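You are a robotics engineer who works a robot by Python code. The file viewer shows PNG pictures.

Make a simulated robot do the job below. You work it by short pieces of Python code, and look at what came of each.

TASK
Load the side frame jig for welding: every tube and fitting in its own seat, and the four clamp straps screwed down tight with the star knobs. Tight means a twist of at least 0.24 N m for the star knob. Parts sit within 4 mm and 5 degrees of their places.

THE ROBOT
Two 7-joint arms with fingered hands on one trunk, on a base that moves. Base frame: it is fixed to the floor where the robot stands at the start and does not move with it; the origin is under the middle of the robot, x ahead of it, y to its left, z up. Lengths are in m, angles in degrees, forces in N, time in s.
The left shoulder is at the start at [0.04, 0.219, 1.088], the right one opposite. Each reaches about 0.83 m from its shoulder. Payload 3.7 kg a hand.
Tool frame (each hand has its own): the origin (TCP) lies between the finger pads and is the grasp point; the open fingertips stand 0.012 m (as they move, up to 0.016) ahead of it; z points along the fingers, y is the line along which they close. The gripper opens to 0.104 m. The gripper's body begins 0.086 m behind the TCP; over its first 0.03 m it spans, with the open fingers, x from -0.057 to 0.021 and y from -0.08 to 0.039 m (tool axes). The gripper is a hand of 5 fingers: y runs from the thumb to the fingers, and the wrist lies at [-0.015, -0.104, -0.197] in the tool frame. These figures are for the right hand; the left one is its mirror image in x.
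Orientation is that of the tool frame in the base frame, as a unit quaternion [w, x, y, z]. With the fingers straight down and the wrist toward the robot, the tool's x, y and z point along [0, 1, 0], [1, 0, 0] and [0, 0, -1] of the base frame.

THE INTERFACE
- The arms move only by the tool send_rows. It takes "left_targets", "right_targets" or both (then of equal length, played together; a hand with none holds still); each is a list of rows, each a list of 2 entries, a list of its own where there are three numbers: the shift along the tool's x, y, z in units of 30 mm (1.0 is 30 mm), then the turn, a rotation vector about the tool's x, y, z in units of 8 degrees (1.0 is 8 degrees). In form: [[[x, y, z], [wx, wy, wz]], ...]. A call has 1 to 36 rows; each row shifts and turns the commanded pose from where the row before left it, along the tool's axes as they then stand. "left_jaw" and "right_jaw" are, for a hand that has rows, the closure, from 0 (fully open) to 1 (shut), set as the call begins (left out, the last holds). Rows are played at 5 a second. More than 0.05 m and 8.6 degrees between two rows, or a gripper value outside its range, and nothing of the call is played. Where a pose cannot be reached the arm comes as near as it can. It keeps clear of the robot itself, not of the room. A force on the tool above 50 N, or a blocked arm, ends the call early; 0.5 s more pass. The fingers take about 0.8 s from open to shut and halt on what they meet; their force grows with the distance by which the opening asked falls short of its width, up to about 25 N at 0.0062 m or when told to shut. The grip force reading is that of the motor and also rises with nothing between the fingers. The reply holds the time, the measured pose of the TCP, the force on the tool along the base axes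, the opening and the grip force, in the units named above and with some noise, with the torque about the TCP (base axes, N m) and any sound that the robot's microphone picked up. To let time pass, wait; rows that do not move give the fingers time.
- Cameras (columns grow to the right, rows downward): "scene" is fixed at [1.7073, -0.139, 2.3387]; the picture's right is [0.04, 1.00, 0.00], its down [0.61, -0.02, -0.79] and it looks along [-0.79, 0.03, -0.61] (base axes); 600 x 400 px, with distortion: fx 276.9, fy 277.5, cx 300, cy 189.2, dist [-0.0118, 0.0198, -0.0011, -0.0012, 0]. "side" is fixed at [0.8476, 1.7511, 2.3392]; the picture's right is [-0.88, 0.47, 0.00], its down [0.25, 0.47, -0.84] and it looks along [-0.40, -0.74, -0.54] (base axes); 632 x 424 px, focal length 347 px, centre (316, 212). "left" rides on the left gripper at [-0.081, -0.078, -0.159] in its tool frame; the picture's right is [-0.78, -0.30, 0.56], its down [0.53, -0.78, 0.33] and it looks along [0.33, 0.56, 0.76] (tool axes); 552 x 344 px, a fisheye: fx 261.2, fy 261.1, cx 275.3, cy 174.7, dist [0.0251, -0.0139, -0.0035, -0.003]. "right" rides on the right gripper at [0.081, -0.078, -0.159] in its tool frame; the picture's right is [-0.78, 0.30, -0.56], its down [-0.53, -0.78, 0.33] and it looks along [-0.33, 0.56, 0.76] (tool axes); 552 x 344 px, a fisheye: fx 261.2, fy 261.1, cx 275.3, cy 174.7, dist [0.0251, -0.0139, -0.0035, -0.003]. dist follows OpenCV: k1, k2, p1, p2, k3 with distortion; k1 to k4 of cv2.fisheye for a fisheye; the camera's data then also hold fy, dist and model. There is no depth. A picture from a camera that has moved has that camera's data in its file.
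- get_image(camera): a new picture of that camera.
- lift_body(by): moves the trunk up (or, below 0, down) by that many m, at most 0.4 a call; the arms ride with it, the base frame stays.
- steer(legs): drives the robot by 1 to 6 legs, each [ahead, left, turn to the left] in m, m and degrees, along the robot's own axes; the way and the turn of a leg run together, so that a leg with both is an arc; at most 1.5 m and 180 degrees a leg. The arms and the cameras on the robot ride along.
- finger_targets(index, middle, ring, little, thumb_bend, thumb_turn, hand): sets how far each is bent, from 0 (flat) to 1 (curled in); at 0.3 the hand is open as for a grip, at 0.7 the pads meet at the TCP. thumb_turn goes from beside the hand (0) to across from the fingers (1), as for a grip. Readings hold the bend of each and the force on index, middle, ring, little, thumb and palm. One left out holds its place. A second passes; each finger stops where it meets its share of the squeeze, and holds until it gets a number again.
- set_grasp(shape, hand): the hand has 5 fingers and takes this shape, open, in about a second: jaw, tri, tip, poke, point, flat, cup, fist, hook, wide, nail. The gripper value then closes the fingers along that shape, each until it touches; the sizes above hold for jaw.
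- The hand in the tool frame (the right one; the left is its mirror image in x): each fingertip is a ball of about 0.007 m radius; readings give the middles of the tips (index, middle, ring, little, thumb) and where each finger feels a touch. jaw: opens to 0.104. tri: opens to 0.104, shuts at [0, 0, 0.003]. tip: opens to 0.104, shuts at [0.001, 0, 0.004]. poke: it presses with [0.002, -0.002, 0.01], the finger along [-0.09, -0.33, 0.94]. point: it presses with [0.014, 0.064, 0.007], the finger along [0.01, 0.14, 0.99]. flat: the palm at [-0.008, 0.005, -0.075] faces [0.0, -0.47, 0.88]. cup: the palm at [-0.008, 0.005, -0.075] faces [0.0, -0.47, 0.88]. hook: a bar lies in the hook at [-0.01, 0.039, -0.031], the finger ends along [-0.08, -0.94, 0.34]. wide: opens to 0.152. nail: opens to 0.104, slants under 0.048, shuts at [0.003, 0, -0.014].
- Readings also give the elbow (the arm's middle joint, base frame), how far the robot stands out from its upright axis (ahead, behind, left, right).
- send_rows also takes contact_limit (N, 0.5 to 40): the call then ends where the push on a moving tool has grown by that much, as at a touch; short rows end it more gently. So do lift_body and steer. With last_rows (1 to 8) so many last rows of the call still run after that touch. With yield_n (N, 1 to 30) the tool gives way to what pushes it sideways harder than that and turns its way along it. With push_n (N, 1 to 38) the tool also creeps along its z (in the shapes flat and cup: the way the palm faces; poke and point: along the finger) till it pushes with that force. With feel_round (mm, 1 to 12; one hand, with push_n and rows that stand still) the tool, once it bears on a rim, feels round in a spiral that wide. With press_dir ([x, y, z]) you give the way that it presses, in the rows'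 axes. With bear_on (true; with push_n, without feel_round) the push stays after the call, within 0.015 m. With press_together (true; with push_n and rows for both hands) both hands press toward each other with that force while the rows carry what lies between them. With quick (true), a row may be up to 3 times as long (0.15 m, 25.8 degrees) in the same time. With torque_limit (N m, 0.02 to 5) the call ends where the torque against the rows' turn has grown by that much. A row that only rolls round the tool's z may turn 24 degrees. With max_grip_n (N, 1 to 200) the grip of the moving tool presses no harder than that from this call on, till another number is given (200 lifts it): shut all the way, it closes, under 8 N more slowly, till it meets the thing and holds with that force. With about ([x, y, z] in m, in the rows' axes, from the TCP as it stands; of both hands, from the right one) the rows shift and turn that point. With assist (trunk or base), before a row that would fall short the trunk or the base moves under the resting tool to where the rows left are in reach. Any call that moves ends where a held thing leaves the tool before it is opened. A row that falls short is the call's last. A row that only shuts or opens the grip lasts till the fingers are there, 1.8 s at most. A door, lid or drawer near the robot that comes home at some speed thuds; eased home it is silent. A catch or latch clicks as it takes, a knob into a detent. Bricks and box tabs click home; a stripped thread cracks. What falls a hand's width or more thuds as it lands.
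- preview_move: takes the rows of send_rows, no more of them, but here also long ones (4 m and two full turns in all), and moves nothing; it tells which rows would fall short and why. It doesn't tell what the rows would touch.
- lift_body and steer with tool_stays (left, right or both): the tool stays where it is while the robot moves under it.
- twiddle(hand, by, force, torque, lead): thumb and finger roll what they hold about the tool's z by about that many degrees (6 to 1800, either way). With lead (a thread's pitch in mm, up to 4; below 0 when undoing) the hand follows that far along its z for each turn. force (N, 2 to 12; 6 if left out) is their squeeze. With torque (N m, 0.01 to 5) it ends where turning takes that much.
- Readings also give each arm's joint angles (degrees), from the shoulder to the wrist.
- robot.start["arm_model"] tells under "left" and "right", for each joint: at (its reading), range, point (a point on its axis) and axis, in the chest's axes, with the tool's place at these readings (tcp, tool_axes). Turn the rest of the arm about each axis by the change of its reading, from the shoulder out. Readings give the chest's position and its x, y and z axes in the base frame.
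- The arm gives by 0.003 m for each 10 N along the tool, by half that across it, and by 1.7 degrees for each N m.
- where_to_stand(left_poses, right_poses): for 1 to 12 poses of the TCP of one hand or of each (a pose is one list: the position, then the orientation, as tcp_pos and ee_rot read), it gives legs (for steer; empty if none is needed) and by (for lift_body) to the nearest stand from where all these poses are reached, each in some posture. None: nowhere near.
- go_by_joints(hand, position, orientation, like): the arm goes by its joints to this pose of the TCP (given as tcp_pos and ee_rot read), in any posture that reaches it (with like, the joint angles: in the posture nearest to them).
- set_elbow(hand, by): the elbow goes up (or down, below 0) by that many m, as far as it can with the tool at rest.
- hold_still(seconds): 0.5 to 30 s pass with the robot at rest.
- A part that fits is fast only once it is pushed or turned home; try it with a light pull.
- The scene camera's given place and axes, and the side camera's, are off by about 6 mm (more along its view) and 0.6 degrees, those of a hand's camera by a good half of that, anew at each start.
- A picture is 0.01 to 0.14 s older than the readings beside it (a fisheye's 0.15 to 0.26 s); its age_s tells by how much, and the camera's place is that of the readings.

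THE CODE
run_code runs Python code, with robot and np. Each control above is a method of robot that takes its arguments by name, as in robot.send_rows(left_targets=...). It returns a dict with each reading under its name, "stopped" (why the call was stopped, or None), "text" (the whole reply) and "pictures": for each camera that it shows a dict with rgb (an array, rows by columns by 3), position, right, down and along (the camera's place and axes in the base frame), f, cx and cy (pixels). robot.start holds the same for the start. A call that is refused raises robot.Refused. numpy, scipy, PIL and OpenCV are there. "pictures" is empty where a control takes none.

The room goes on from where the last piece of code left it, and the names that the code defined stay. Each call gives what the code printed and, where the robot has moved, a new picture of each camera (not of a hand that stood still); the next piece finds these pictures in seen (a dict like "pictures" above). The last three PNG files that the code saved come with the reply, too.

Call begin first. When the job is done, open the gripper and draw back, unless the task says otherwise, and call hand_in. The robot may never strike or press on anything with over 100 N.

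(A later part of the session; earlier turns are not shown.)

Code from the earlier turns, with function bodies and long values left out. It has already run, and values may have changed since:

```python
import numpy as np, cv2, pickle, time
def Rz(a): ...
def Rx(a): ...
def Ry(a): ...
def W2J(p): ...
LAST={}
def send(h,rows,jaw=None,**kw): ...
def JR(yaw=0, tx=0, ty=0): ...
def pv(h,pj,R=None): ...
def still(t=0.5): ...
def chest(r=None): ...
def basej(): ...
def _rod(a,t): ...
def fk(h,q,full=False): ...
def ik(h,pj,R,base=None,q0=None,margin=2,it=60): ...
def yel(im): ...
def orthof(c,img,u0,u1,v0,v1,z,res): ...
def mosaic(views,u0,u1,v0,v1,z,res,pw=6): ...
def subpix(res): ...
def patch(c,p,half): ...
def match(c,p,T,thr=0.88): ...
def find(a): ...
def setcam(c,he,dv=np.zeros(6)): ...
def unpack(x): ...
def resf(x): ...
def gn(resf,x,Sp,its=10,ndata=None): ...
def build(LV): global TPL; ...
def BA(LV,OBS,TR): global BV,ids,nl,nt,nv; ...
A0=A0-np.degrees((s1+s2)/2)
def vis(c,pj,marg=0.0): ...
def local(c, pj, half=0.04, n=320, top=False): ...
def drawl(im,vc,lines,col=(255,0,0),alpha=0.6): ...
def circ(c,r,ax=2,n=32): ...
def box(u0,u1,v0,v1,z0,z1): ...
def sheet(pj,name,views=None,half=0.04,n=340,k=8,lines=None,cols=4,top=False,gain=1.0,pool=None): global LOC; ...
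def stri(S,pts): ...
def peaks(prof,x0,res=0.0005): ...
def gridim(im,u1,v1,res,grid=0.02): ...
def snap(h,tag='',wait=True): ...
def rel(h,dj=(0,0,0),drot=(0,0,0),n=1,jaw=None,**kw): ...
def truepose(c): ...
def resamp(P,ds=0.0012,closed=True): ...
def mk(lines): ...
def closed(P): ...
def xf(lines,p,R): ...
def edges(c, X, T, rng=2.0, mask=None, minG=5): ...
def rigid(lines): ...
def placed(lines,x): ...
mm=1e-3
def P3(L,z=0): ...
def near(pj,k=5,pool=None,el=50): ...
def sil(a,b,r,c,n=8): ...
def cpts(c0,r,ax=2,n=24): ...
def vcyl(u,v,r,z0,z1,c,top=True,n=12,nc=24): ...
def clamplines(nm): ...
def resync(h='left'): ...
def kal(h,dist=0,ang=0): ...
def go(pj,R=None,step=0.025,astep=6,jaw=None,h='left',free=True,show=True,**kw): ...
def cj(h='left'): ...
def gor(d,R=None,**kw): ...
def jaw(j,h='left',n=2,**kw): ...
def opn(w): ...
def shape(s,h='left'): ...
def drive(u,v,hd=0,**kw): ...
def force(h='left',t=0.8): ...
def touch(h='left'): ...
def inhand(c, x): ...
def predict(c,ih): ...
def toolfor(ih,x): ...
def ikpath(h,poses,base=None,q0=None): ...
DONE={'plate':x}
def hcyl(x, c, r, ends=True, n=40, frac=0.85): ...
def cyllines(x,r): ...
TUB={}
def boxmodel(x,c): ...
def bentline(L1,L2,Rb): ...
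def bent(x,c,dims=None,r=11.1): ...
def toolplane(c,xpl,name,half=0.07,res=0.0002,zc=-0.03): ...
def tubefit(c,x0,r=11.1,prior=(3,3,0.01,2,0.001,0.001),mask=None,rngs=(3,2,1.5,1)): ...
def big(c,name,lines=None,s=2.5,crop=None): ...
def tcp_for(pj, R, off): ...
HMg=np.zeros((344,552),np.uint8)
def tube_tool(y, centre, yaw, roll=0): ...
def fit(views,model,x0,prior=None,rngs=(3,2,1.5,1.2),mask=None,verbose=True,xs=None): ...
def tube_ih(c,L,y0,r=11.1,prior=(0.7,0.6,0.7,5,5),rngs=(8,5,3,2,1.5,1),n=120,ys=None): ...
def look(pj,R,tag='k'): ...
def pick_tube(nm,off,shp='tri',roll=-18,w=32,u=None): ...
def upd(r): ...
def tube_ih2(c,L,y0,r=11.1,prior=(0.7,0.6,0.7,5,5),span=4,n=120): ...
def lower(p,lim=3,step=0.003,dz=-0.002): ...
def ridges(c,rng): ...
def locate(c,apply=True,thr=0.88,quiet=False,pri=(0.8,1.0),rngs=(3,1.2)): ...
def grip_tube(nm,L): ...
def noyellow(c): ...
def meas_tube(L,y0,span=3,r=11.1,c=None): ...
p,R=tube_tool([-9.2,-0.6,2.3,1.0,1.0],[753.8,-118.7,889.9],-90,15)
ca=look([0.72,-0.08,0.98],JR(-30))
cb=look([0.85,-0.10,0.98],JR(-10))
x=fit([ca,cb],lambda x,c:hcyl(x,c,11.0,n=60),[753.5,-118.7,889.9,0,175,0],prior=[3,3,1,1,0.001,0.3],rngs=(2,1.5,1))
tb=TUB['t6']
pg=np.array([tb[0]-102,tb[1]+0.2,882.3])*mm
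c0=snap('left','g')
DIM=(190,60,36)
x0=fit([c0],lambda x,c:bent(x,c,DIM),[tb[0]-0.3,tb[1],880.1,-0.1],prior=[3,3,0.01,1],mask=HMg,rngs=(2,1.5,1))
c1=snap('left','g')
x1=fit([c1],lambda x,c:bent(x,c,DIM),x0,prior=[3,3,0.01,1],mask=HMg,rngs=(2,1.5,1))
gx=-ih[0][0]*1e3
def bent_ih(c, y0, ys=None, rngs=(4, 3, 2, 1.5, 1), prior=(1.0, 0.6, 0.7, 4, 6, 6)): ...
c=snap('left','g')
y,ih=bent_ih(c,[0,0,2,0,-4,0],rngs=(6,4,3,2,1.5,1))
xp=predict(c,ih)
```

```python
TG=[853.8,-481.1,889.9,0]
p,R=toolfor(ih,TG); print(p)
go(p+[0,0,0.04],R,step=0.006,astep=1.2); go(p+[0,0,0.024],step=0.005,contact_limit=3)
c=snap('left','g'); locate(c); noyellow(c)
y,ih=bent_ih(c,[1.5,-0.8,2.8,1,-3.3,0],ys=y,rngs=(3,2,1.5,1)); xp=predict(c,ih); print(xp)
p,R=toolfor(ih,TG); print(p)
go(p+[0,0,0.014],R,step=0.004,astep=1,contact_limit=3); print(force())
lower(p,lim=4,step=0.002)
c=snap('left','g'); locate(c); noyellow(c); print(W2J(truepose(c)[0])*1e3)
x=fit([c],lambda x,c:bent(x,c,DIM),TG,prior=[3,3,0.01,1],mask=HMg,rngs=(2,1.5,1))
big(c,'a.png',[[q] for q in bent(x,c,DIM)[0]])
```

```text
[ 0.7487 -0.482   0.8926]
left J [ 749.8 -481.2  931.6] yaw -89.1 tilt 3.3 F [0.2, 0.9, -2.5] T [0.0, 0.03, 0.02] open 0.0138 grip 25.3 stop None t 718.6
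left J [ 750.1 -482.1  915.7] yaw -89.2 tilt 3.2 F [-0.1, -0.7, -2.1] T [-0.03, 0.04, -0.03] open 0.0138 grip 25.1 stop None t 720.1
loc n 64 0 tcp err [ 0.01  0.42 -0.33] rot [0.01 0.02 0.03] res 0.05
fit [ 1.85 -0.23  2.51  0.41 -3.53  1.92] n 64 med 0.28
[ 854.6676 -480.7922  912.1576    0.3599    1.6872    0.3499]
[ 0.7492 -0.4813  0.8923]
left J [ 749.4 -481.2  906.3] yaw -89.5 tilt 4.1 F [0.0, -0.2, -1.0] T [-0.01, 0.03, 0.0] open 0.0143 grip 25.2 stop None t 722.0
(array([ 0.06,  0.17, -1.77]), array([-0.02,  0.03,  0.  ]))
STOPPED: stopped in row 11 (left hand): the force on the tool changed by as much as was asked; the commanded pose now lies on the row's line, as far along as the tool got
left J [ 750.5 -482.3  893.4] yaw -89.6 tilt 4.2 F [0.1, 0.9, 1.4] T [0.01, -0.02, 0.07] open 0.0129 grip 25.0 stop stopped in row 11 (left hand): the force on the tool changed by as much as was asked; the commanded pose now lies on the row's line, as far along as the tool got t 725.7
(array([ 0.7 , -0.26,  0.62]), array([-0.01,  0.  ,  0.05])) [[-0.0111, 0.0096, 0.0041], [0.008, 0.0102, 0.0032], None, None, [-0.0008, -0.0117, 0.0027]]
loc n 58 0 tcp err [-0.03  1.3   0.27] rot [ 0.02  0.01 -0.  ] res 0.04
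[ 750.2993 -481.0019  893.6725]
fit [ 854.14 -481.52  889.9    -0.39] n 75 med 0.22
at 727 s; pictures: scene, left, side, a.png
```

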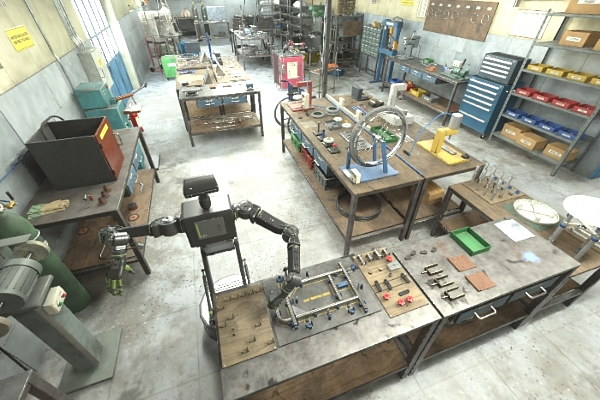

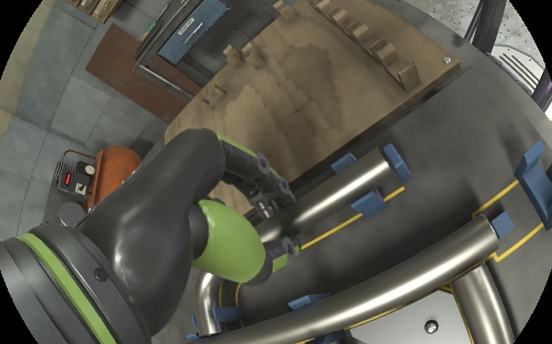

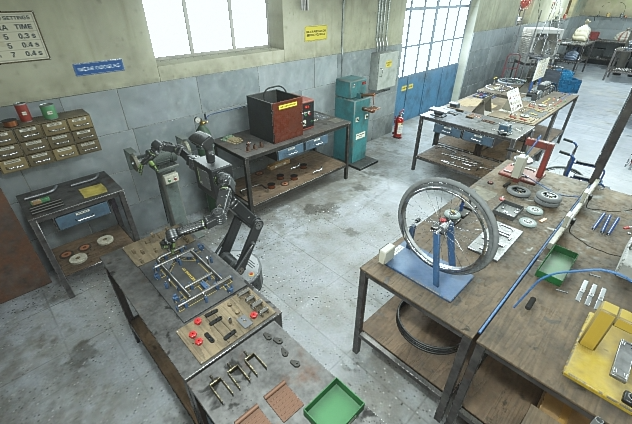

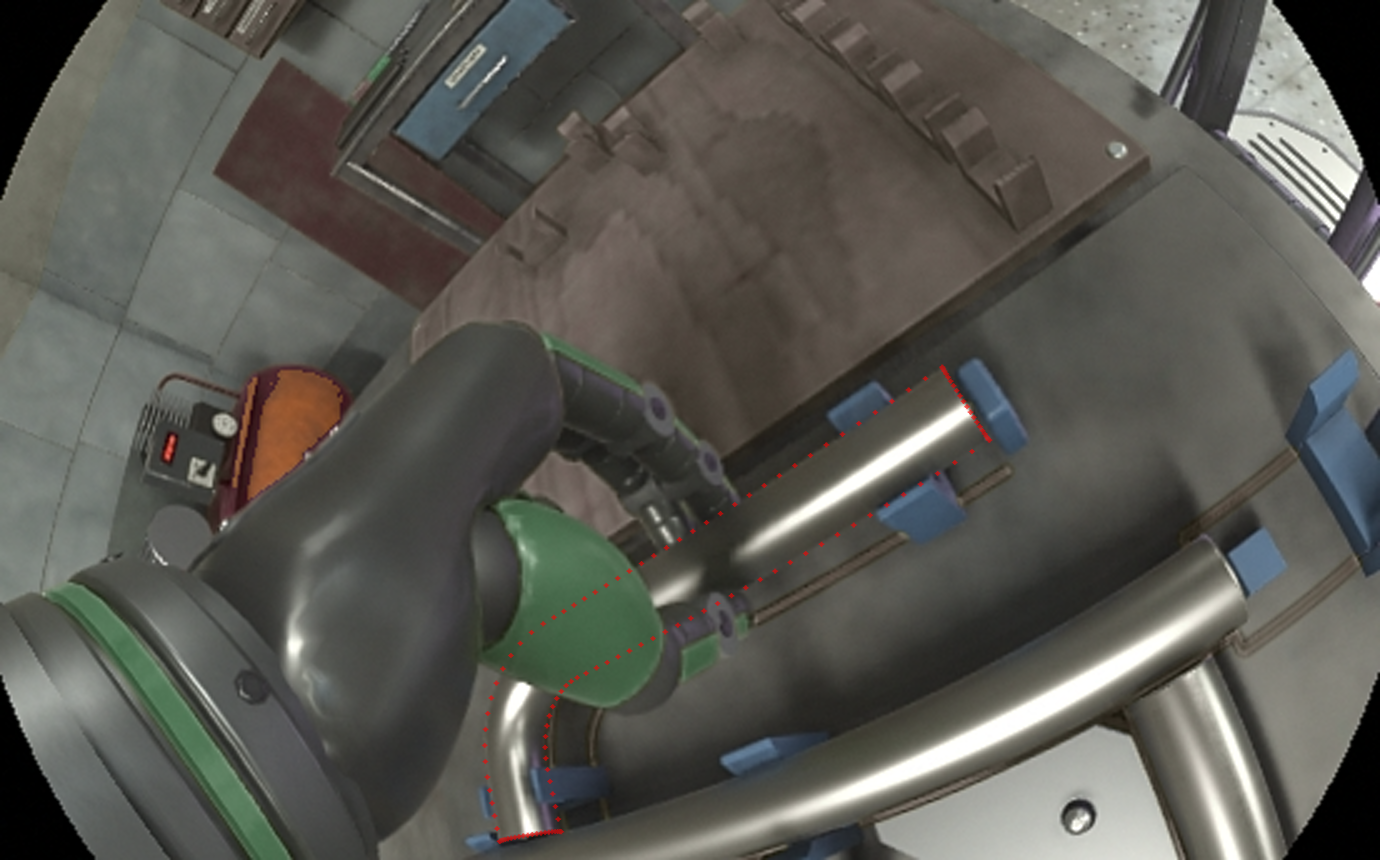

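```python
jaw(opn(31)); gor([0,0,0.035],step=0.006,contact_limit=3); gor([0,0,0.04])
ca=look([0.70,-0.40,0.975],JR(-20)); cb=look([0.86,-0.42,0.975],JR(0)); cc_=look([0.76,-0.52,0.975],JR(20))
for c in(ca,cb,cc_): noyellow(c)
x=fit([ca,cb,cc_],lambda x,c:bent(x,c,DIM,11),[854,-481.3,889.9,0,0,0],prior=[3,3,1,1,1,1],rngs=(2,1.5,1)); DONE['F']=x
xb=fit([ca,cb,cc_],lambda x,c:hcyl(x,c,11.0,n=60),[762.3,-408.65,889.9,0,260,0],prior=[3,3,1,1,0.001,0.3],rngs=(2,1.5,1)); DONE['B']=xb
S1=sheet([0.755,-0.45,0.89],'a.png',views=[ca,cb],half=0.16,n=640,lines=[[q] for q in bent(x,ca,DIM)[0]]+cyllines(xb,11.1))
q0=[80,30,-85,70,110,-65,-55]
for hd in (0,-20,-35):
    print(hd,[ (float(ik('left',[0.887,-0.089,0.892],JR(-90,-12),base=[0.225,bv,1.2,hd],q0=q0)[1])) for bv in (-0.35,-0.25,-0.15,-0.05)], ik('left',[0.887,-0.089,0.892],JR(-90,-12),base=[0.225,-0.15,1.2,hd],q0=q0))
print(ik('left',[0.604,-0.409,0.892],JR(-90),base=[0.22,-0.5,1.2,0],q0=q0),ik('left',[0.614,0.262,0.885],JR(-90),base=[0.22,0.0,1.2,0],q0=q0))
```

```text
open 0.0313 grip 0.1 ff [0.0, 0.0, 0.0, 0.0, 0.0, 0.1] F [-0.6, 0.3, 0.3] tips [[-9.3, 23.3, 5.5], [7.7, 22.5, 3.4], [24.6, -6.4, -56.5], [36.6, -7.6, -61.5], [-1.5, -24.4, 3.0]]
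left J [ 750.7 -481.4  928.4] yaw -89.5 tilt 4.2 F [0.2, 0.5, -0.5] T [-0.02, -0.01, -0.04] open 0.0313 grip 0.0 stop None t 731.1
left J [ 748.4 -481.5  967.3] yaw -89.5 tilt 4.2 F [-1.0, -0.2, 0.1] T [0.02, -0.02, 0.0] open 0.0313 grip 0.0 stop None t 731.9
loc n 70 2 tcp err [-0.23 -1.01  0.63] rot [-0.01 -0.01  0.06] res 0.02
loc n 23 0 tcp err [0.   0.36 0.28] rot [ 0.01  0.   -0.  ] res 0.02
loc n 21 0 tcp err [0.   0.64 0.31] rot [ 0.02  0.01 -0.  ] res 0.06
fit [ 852.57 -481.53  890.17   -0.52   -0.08    0.16] n 239 med 0.29
fit [ 761.3  -409.14  890.59   -0.03  260.     -0.19] n 188 med 0.23
0 [68.4, 61.7, 37.1, 49.4] (array([ 75.8,   4. , -74.1,  11.8, 122.5, -71.6, -94.3]), np.float64(37.1))
-20 [18.7, 0.0, 0.0, 0.0] (array([ 69. ,  40.1, -72.7,  42.2, 126.2, -68.1, -83.4]), np.float64(0.0))
-35 [0.1, 0.0, 0.0, 0.1] (array([ 60. ,  68.2, -73. ,  63.2, 135.9, -58.7, -82.1]), np.float64(0.0))
(array([ 73.9,  49. , -91.5, 111. ,  96.1, -49.2, -35.9]), np.float64(0.0)) (array([ 67.9,  68.9, -84.6, 101.6, 114.7, -59.5, -70.2]), np.float64(0.0))
at 741 s; pictures: scene, left, side, a.png
```

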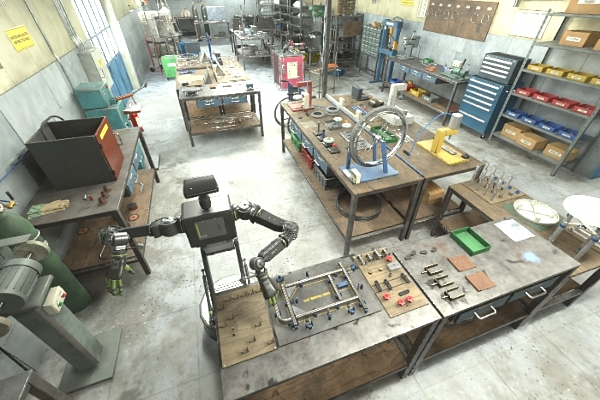

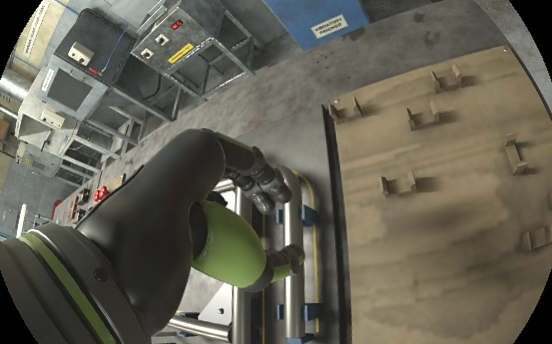

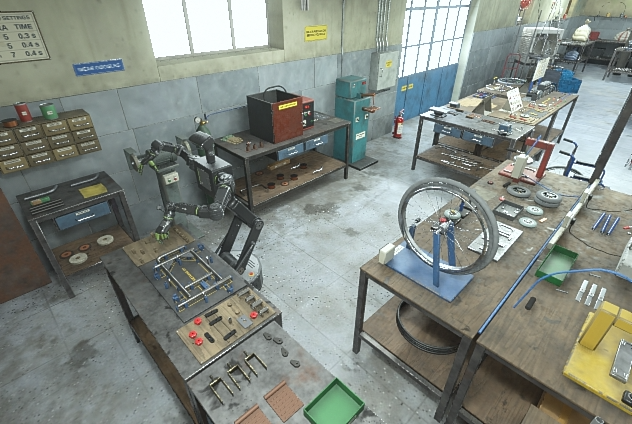

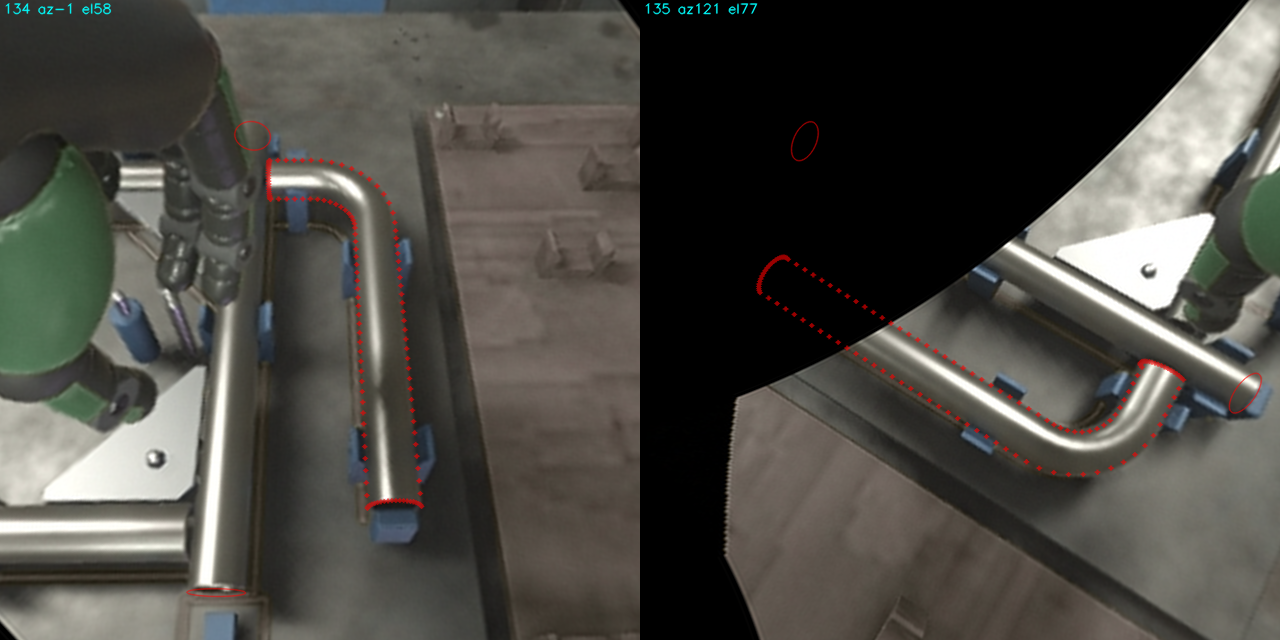

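```python
go([0.72,-0.50,1.0],JR(-40))
drive(0.215,0.02)
SL={'sA':(11.1,70,879.1),'sB':(12.5,50,880.4),'sC':(16,60,883.7),'sD':(12.5,50,880.4)}
def pick_sleeve(nm,off,shp='tip',roll=0):
    t=TUB[nm]; r_,L,z=SL[nm]; R=JR(-90,roll); pg=tcp_for(np.array([t[0]+off,t[1],z])*mm,R,[0,0,2.5])
    if LAST['left_shape']!=shp: shape(shp)
    go(pg+[0,0,0.09],R,jaw=opn(2*r_+11)); go(pg+[0,0,0.03],R); go(pg,step=0.005,contact_limit=4); print(force(),touch(),LAST['left_joint angles'])
    c0=snap('left','g'); x0=tubefit(c0,[t[0],t[1],z,0,L,0],r=r_,mask=HMg,rngs=(2,1.5,1)); print(inhand(c0,x0[:4])[0]*1e3)
    S1=sheet(x0[:3]*mm,'a.png',views=[c0],half=0.06,n=640,lines=cyllines(x0,r_)+[[q] for q in hcyl(x0,c0,r_,n=12)[0]]); return x0
x0=pick_sleeve('sC',2.5)
```

```text
left J [ 720.1 -500.7  999.1] yaw -40.3 tilt 0.2 F [-0.4, -0.8, 0.7] T [0.03, 0.02, 0.01] open 0.0313 grip 0.0 stop None t 743.5
base [ 0.2218  0.0383 -1.3297] None
left J [615.3 262.6 977.4] yaw -90.0 tilt 0.3 F [0.2, -0.4, -0.1] T [-0.02, 0.0, 0.0] open 0.0437 grip 0.1 stop None t 751.8
left J [616.1 261.6 916.2] yaw -89.9 tilt 0.3 F [0.2, -0.9, -1.0] T [0.0, 0.01, 0.0] open 0.0437 grip 0.1 stop None t 753.2
left J [617.  262.4 886.1] yaw -89.9 tilt 0.3 F [0.3, -0.4, -0.1] T [0.02, 0.0, 0.03] open 0.0437 grip 0.1 stop None t 755.3
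(array([0.04, 0.07, 0.28]), array([-0.01, -0.01,  0.  ])) None [63.3, 67.4, -79.3, 106.0, 109.4, -57.8, -62.5]
fit [614.08 262.36 883.7    0.91  60.    -0.  ] n 64 med 0.28
[-2.974   0.0075  2.4958]
at 757 s; pictures: scene, right, left, side, a.png
```

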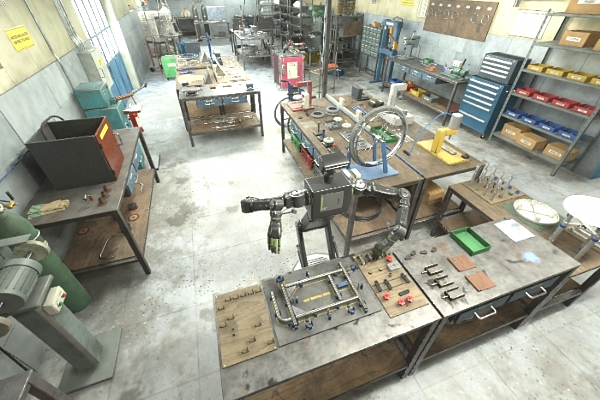

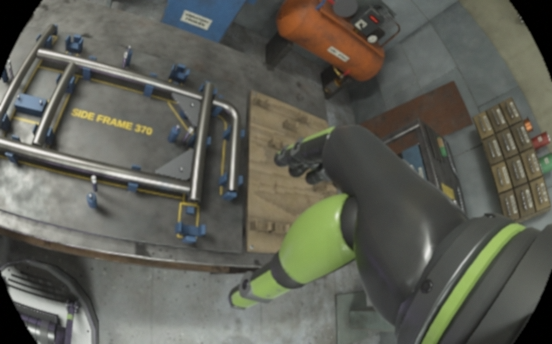

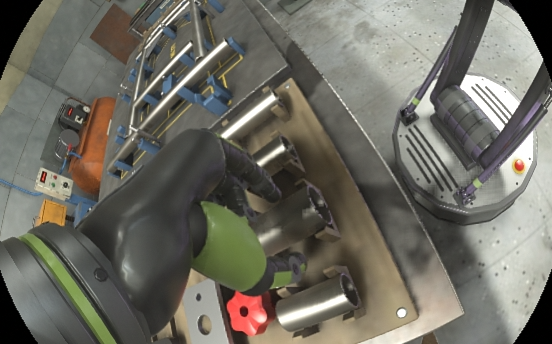

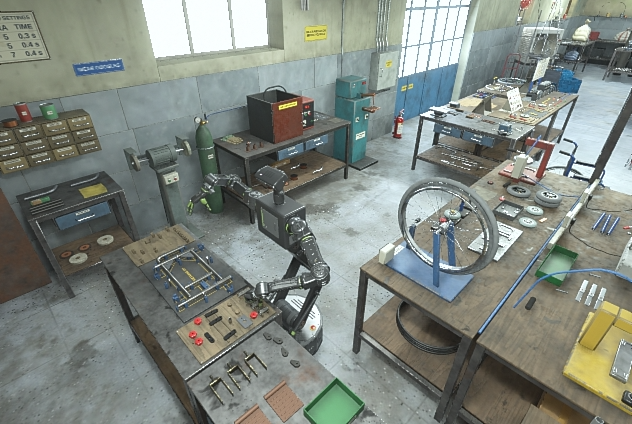

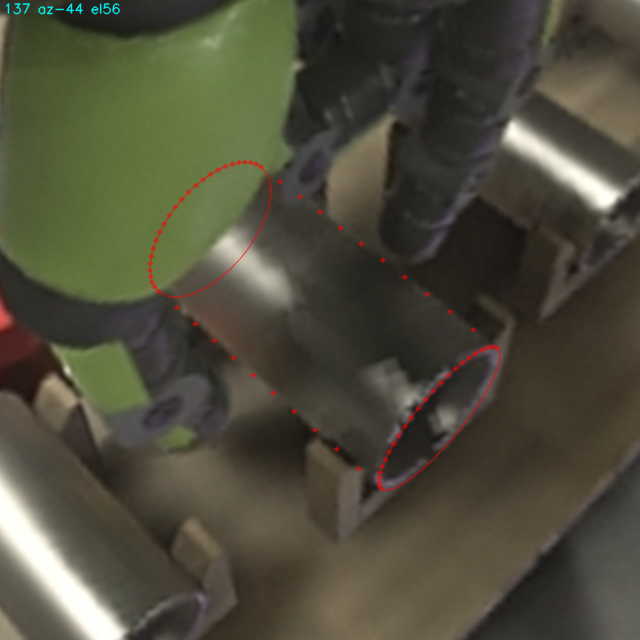

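```python
def grip_sleeve(nm,x0,N=18):
    r_,L,z=SL[nm]
    jaw(opn(2*r_+5)); r=jaw(1.0,max_grip_n=N); print(touch())
    c1=snap('left','g'); x1=tubefit(c1,x0,r=r_,mask=HMg,rngs=(2,1.5,1)); ih=inhand(c1,x1[:4]); print(ih[0]*1e3)
    gor([0,0,0.02],step=0.004); print(force(),touch())
    gor([0,0,0.08],step=0.015)
    return ih[0]*1e3
def meas_sleeve(nm,y0,name='a.png'):
    r_,L,z=SL[nm]; c=snap('left','g'); locate(c); noyellow(c); t=touch(); print(t)
    y0=np.array(y0,float); tt=[a for a in t if a is not None]; y0[1]=(np.mean([a[1] for a in tt[:-1]])+tt[-1][1])/2*1e3
    y,xx_=tube_ih(c,L,y0,r=r_-0.1,prior=(1.0,0.5,0.6,3,2),rngs=(2.5,2,1.5,1),n=30); print(np.round(xx_,1))
    sheet(np.array(xx_[:3])*mm,name,views=[c],half=0.06,n=640,lines=cyllines(xx_,r_)+[[q] for q in hcyl(xx_,c,r_,n=12)[0]]); return y
h=grip_sleeve('sC',x0)
go([0.63,0.10,0.99],JR(-90))
drive(0.22,-0.52)
y=np.array([h[0],0,2.5,0,0]); p,R=tube_tool(y,[600.5,-408.65,889.9],-90)
go([p[0],p[1],0.975],R); go(p+[0,0,0.036],R,step=0.01,contact_limit=4); print(LAST['left_joint angles'])
y=meas_sleeve('sC',y)
```

```text
open 0.0377 grip 0.0 ff [0.1, 0.0, 0.0, 0.1, 0.0, 0.1] F [0.2, 0.0, -0.2] tips [[0.9, 27.0, 4.2], [8.8, -4.5, -47.9], [25.2, -7.0, -55.1], [36.6, -7.6, -61.5], [0.3, -27.7, 3.1]]
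open 0.0265 grip 17.6 ff [16.6, 0.0, 0.0, 0.0, 15.8, 0.0] F [0.6, -0.5, -0.5] tips [[-1.1, 19.8, 3.4], [8.1, -4.2, -52.0], [25.4, -7.1, -59.6], [36.3, -8.1, -65.1], [0.5, -21.1, 2.9]]
[[-0.0004, 0.0156, 0.0035], None, None, None, [0.0, -0.0152, 0.0035]]
fit [613.06 262.38 883.7   -0.28  60.    -0.  ] n 65 med 0.34
[-4.0335 -0.2449  2.2859]
left J [616.1 262.4 905.7] yaw -89.9 tilt 0.2 F [0.3, 0.0, -1.3] T [0.0, -0.01, 0.02] open 0.0256 grip 17.9 stop None t 761.2
(array([ 0.32, -0.3 , -1.07]), array([ 0.01,  0.01, -0.01])) [[-0.0022, 0.015, 0.0034], None, None, None, [-0.0005, -0.017, 0.0024]]
left J [614.9 263.5 985.3] yaw -89.9 tilt 0.3 F [-0.5, 0.0, -0.6] T [-0.01, 0.01, 0.03] open 0.0256 grip 17.8 stop None t 763.8
left J [629.6  99.1 991.5] yaw -89.9 tilt 0.1 F [0.7, -0.2, -0.7] T [0.01, 0.01, -0.01] open 0.0256 grip 17.3 stop None t 766.7
base [ 0.2281 -0.5199 -0.0297] None
left J [ 604.9 -407.3  973.9] yaw -90.2 tilt 0.1 F [0.1, -0.4, 0.4] T [-0.01, 0.01, 0.01] open 0.0256 grip 18.2 stop None t 772.7
left J [ 605.9 -407.3  928. ] yaw -90.2 tilt 0.2 F [-1.0, -0.7, -1.2] T [0.02, 0.0, -0.01] open 0.0256 grip 18.6 stop None t 775.5
[68.8, 53.3, -79.1, 115.0, 96.4, -58.1, -35.5]
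loc n 17 0 tcp err [-0.18 -0.01 -0.02] rot [-0.    0.   -0.01] res 0.04
[[-0.0021, 0.0162, 0.0038], None, None, None, [-0.001, -0.0171, 0.0024]]
fit [-3.69  0.27  2.02 -0.48 -1.58] n 40 med 0.28
[ 602.2 -408.   926.     0.3   60.    -1.7]
at 776 s; pictures: scene, right, left, side, a.png
```

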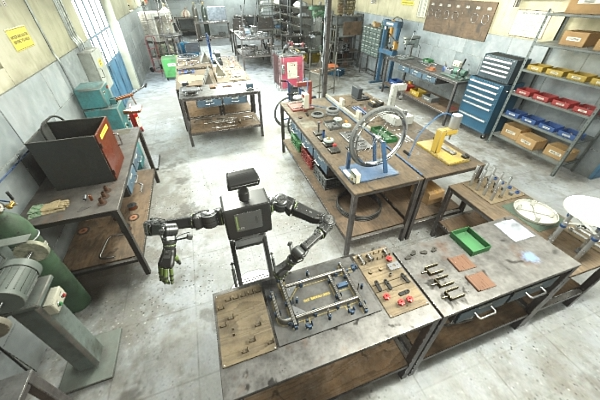

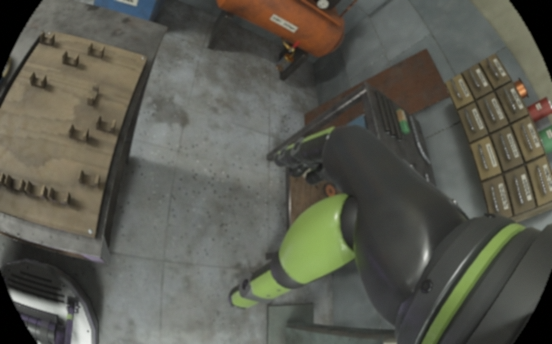

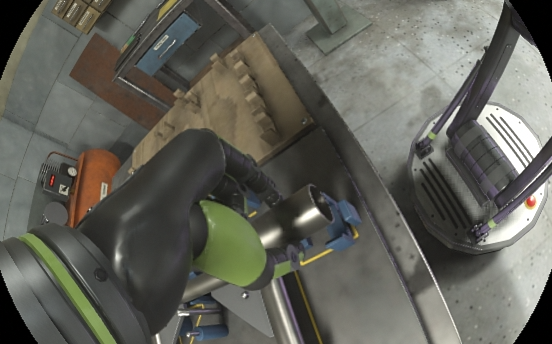

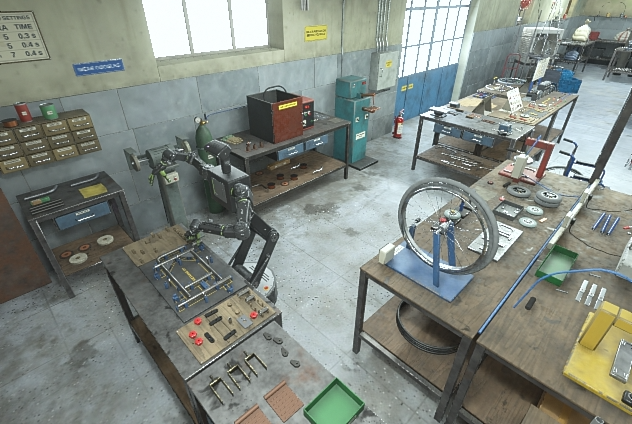

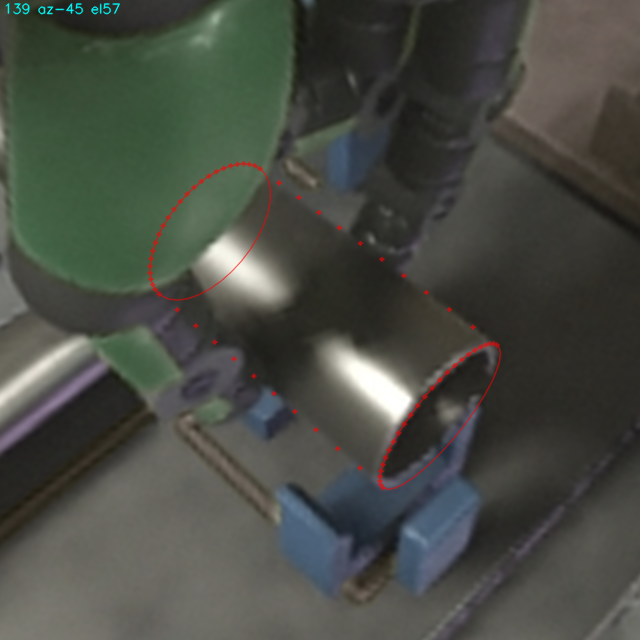

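```python
y=np.array([-3.9,-0.1,2.2,-0.3,-0.5])
p,R=tube_tool(y,[602.0,-408.65,889.9],-90); print(p)
go(p+[-0.004,0,0.034],R,step=0.004); go(p+[-0.004,0,0.0215],step=0.003,contact_limit=3); print(force())
go(p+[0.001,0,0.0215],step=0.001,contact_limit=4,free=False); print(force())
y2=meas_sleeve('sC',y)
```

```text
[ 0.6059 -0.4087  0.8921]
left J [ 602.7 -408.9  926.6] yaw -90.2 tilt 0.4 F [-0.1, -0.5, -0.2] T [0.0, 0.01, -0.02] open 0.0256 grip 18.2 stop None t 776.6
left J [ 600.3 -409.7  913.9] yaw -90.3 tilt 0.4 F [-0.2, 0.0, -0.5] T [0.0, 0.0, -0.01] open 0.0255 grip 18.1 stop None t 778.4
(array([-0.19, -0.02, -0.91]), array([-0.01, -0.01, -0.03]))
left J [ 606.7 -411.2  913.7] yaw -90.2 tilt 0.3 F [0.1, -0.3, -0.7] T [0.0, -0.02, -0.02] open 0.0256 grip 17.5 stop None t 781.1
(array([-0.35, -0.13, -0.82]), array([ 0.  , -0.02,  0.01]))
loc n 10 0 tcp err [-0.    0.02 -0.  ] rot [ 0. -0. -0.] res 0.03
[[-0.0015, 0.0157, 0.0035], None, None, None, [-0.0018, -0.0168, 0.003]]
fit [-4.7  -0.85  2.18  2.06  0.12] n 39 med 0.19
[ 602.1 -410.2  911.6   -2.3   60.     0.5]
at 782 s; pictures: scene, left, side, a.png
```

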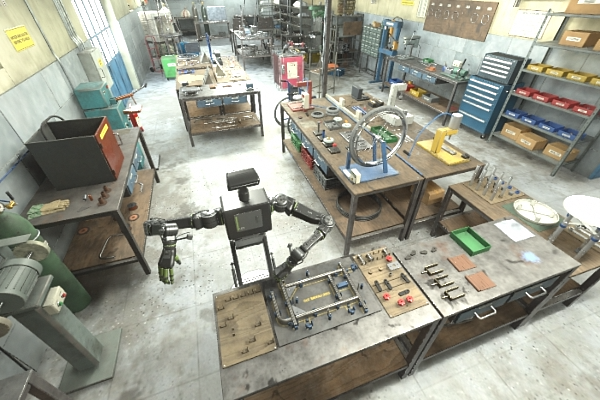

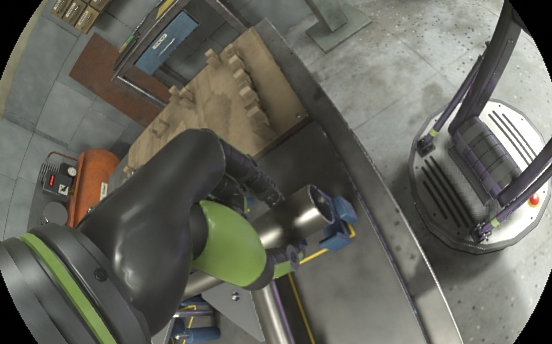

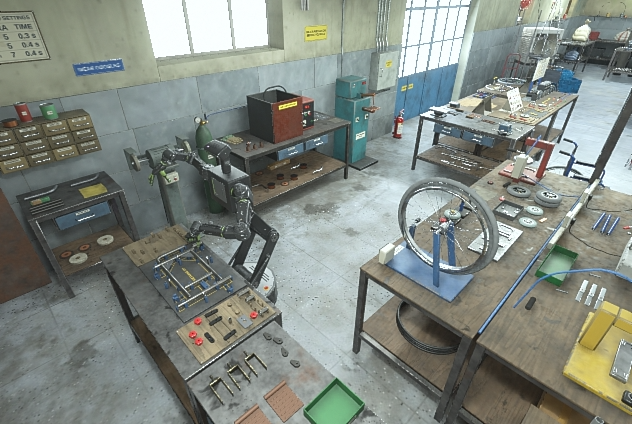

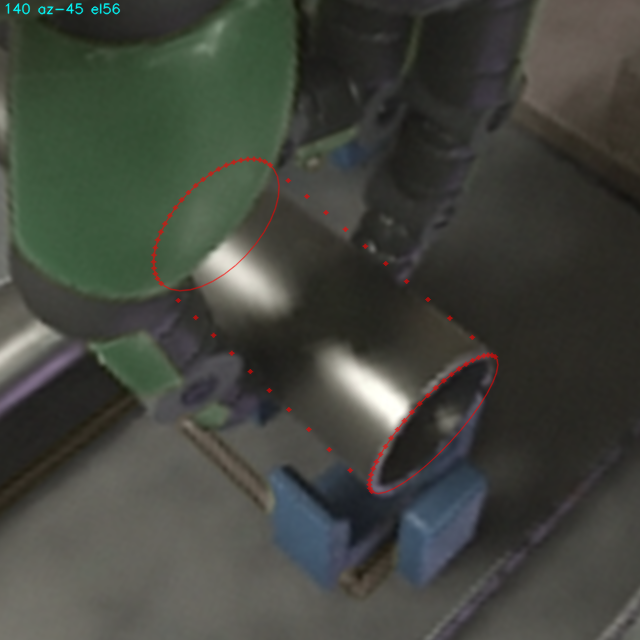

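```python
import inspect
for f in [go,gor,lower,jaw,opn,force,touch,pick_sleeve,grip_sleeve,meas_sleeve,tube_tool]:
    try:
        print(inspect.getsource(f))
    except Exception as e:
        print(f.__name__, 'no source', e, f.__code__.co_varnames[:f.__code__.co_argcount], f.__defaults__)
print(p, cj())
print(SL, TUB)
```

```text
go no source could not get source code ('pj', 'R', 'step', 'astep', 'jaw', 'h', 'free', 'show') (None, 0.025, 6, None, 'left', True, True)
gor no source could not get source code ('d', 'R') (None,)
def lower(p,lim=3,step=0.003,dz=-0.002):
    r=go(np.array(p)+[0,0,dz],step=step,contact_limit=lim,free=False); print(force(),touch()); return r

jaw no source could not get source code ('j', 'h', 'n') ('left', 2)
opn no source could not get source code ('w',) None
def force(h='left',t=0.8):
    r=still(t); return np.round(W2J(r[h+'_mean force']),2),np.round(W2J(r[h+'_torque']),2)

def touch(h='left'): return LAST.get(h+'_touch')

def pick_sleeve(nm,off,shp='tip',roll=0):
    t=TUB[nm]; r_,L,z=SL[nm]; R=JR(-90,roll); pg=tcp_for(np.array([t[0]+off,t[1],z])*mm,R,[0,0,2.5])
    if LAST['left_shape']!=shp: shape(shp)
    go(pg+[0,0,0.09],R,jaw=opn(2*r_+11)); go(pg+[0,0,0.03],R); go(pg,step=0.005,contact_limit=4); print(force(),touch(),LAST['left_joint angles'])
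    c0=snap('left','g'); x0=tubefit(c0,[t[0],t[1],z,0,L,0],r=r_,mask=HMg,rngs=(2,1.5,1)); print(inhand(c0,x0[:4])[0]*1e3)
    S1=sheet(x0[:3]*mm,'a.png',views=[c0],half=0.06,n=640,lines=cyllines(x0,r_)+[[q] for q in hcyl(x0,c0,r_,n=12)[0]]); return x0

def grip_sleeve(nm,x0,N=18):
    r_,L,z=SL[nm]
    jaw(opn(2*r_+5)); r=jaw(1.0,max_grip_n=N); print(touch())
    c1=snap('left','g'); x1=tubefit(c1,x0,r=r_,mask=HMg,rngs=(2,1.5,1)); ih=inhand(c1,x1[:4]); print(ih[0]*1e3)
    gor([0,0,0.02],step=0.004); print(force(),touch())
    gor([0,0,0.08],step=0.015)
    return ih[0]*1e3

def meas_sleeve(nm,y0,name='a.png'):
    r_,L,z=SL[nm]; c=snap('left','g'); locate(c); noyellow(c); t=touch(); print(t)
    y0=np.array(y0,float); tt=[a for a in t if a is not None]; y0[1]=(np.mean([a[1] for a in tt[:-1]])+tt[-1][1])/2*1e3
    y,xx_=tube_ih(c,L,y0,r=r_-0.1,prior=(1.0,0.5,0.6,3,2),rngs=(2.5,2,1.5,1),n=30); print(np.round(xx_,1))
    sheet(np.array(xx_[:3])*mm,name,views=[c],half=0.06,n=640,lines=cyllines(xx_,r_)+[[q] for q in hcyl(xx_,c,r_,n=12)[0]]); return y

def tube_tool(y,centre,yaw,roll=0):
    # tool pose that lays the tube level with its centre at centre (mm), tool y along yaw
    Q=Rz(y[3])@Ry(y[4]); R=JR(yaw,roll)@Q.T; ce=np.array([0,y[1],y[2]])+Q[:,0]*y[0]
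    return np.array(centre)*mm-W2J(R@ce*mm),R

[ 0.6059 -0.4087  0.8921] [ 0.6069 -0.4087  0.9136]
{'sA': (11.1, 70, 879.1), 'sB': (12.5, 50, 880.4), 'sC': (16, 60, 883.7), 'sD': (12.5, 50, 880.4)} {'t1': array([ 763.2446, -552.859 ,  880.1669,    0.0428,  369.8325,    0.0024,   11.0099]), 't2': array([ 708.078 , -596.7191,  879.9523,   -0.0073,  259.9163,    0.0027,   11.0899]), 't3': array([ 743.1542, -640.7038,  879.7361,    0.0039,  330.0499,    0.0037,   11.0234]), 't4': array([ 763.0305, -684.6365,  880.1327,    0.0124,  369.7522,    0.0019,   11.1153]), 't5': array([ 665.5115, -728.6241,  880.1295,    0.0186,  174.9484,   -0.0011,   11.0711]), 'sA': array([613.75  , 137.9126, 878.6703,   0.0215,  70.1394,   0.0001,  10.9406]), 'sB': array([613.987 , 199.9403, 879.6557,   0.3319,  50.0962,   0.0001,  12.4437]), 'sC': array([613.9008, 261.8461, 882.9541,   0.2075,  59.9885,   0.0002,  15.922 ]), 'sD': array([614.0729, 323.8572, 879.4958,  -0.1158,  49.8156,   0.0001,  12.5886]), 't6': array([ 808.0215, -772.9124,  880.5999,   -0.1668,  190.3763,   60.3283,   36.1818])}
at 782 s; pictures: none, as the robot has not moved
```

```python
y3=meas_sleeve('sC',y2); print(y3)
c=snap('left','g'); locate(c)
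from PIL import Image
Image.fromarray(c['rgb']).resize((1104,688)).save('b.png')
print(force())
```

```text
loc n 11 0 tcp err [0.46 0.08 0.23] rot [ 0.   -0.01 -0.  ] res 0.03
[[-0.0023, 0.0157, 0.004], None, None, None, [-0.0019, -0.0172, 0.003]]
fit [-4.97 -0.92  2.07  2.23 -0.4 ] n 38 med 0.25
[ 602.3 -410.1  912.    -2.5   60.    -0.1]
[-4.9657 -0.9237  2.0712  2.2251 -0.4034]
loc n 11 0 tcp err [0.49 0.09 0.24] rot [ 0.01 -0.01 -0.  ] res 0.03
(array([-0.15, -0.29, -1.01]), array([-0.04, -0.02, -0.01]))
at 784 s; pictures: scene, side, a.png, b.png
```

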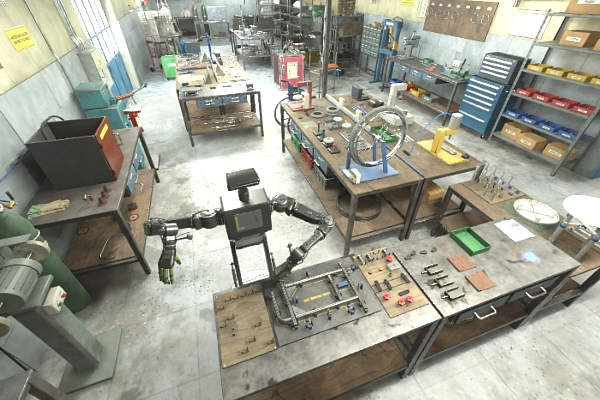

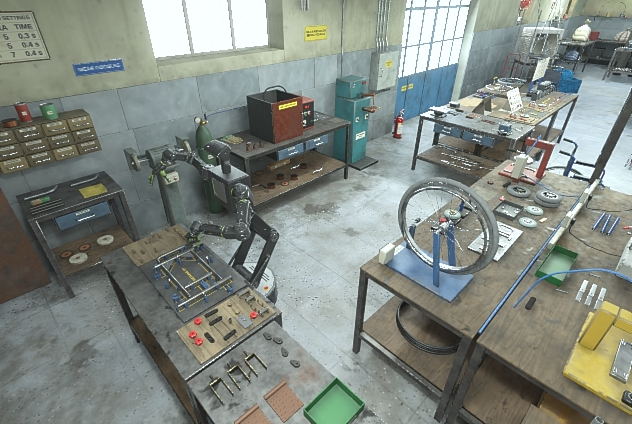

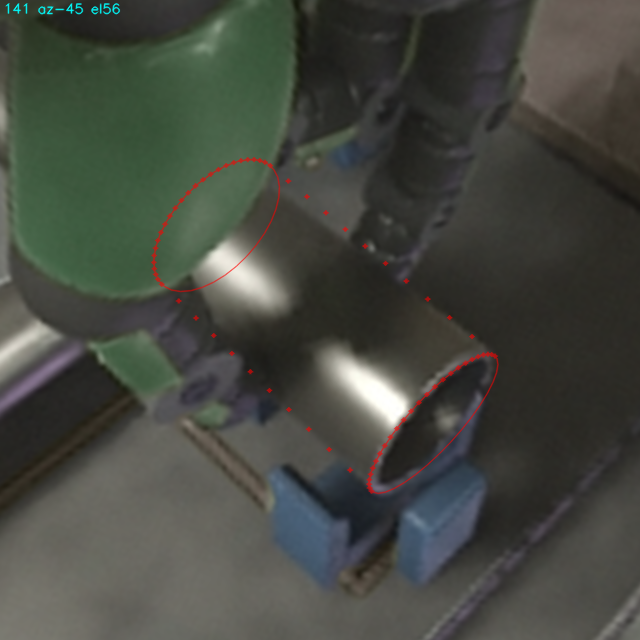

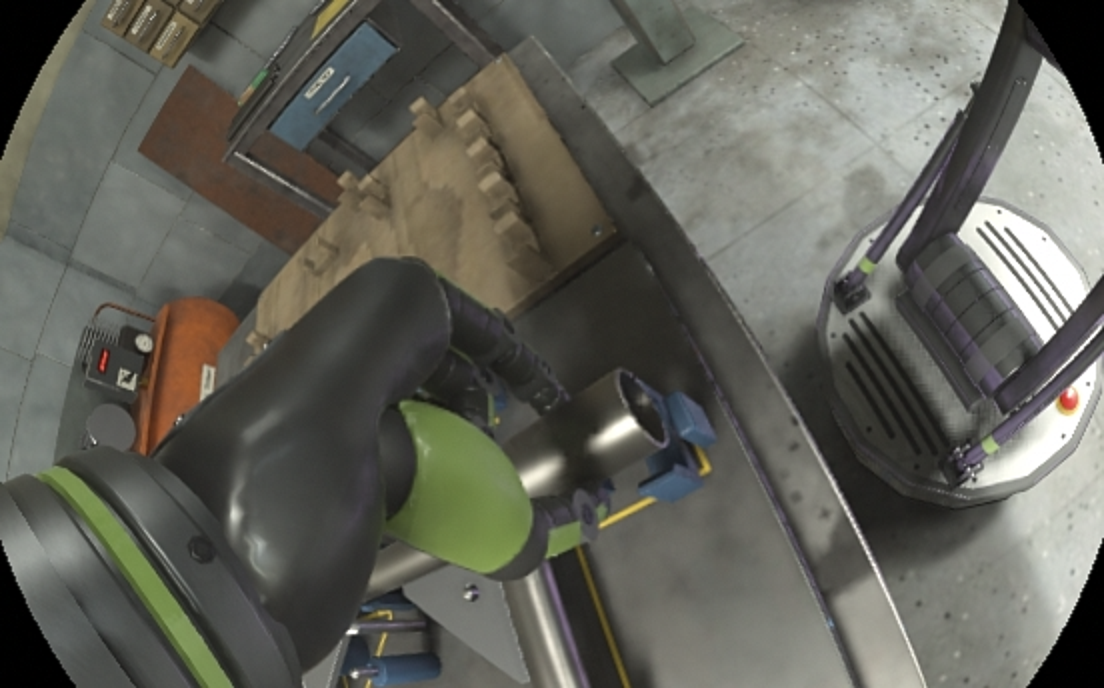

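```python
p2,R2=tube_tool(y3,[601.6,-408.65,889.9],-90,0)
print(p2,p, np.degrees(np.arccos((np.trace(R2.T@R)-1)/2)))
go(p2+[0,0,0.0205],R2,step=0.002,contact_limit=4,free=False); print(force(),touch())
y4=meas_sleeve('sC',y3)
```

```text
[ 0.6066 -0.4096  0.892 ] [ 0.6059 -0.4087  0.8921] 2.526952886739341
left J [ 606.4 -410.3  912.2] yaw -87.8 tilt 0.5 F [-1.3, -0.2, -0.5] T [0.0, 0.01, 0.01] open 0.0256 grip 17.8 stop None t 784.8
(array([-0.34,  0.1 , -0.82]), array([-0.02,  0.01,  0.03])) [[-0.0023, 0.0153, 0.0043], None, None, None, [-0.0028, -0.0166, 0.0024]]
loc n 12 0 tcp err [0.9  0.78 0.3 ] rot [ 0.02 -0.01  0.  ] res 0.05
[[-0.0014, 0.0165, 0.0042], None, None, None, [-0.0026, -0.0172, 0.0028]]
fit [-5.5  -0.14  1.95  0.39 -1.55] n 39 med 0.25
[ 601.9 -409.7  910.9    1.7   60.    -1.1]
at 786 s; pictures: scene, side, a.png
```

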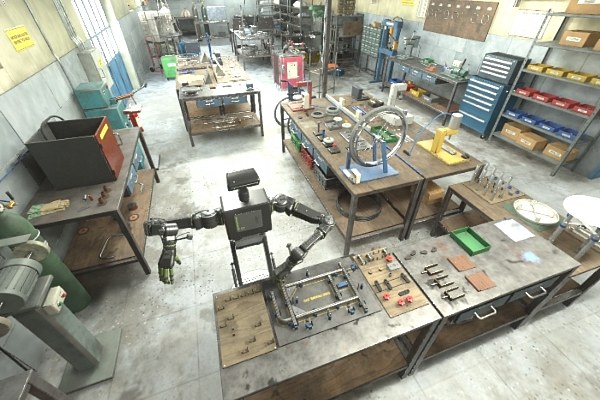

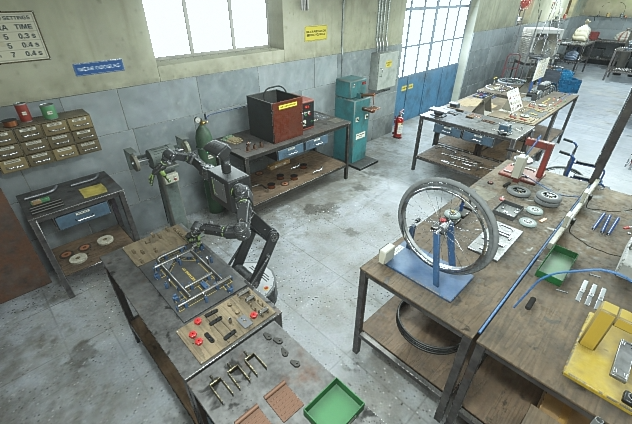

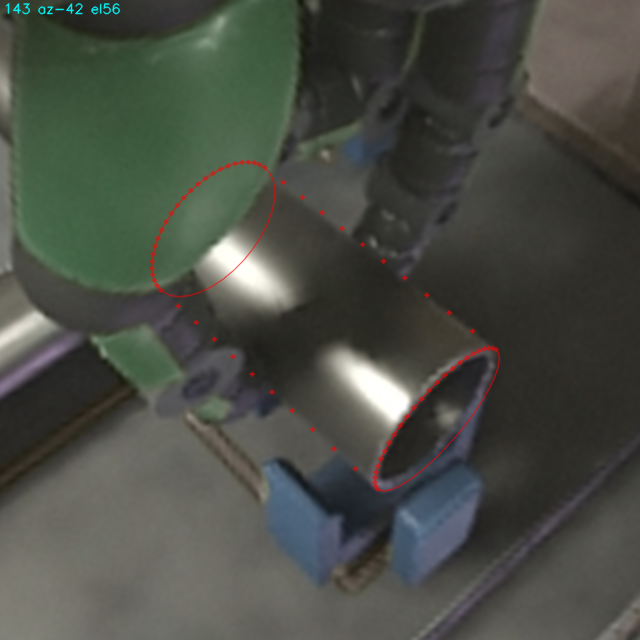

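```python
p3=p2+[0,0.0015,0]; R3=Rz(-1.0)@R2 if False else R2
go(p3+[0,0,0.015],step=0.002,contact_limit=3,free=False); print(force(),touch())
y4=meas_sleeve('sC',y4)
```

```text
left J [ 606.4 -410.2  907.8] yaw -87.7 tilt 0.6 F [-0.2, -0.6, -1.2] T [0.05, 0.01, -0.02] open 0.0256 grip 18.0 stop None t 787.4
(array([-0.25, -0.27, -1.01]), array([0.  , 0.01, 0.02])) [[-0.0014, 0.0157, 0.0034], None, None, None, [-0.0029, -0.0173, 0.0026]]
loc n 7 0 tcp err [0.15 0.18 0.04] rot [ 0. -0.  0.] res 0.06
[[-0.0023, 0.0145, 0.0031], None, None, None, [-0.0022, -0.0168, 0.0034]]
fit [-5.58 -1.25  2.04  1.59 -1.95] n 40 med 0.24
[ 601.  -408.8  905.9    0.7   60.    -1.2]
at 789 s; pictures: scene, left, side, a.png
```

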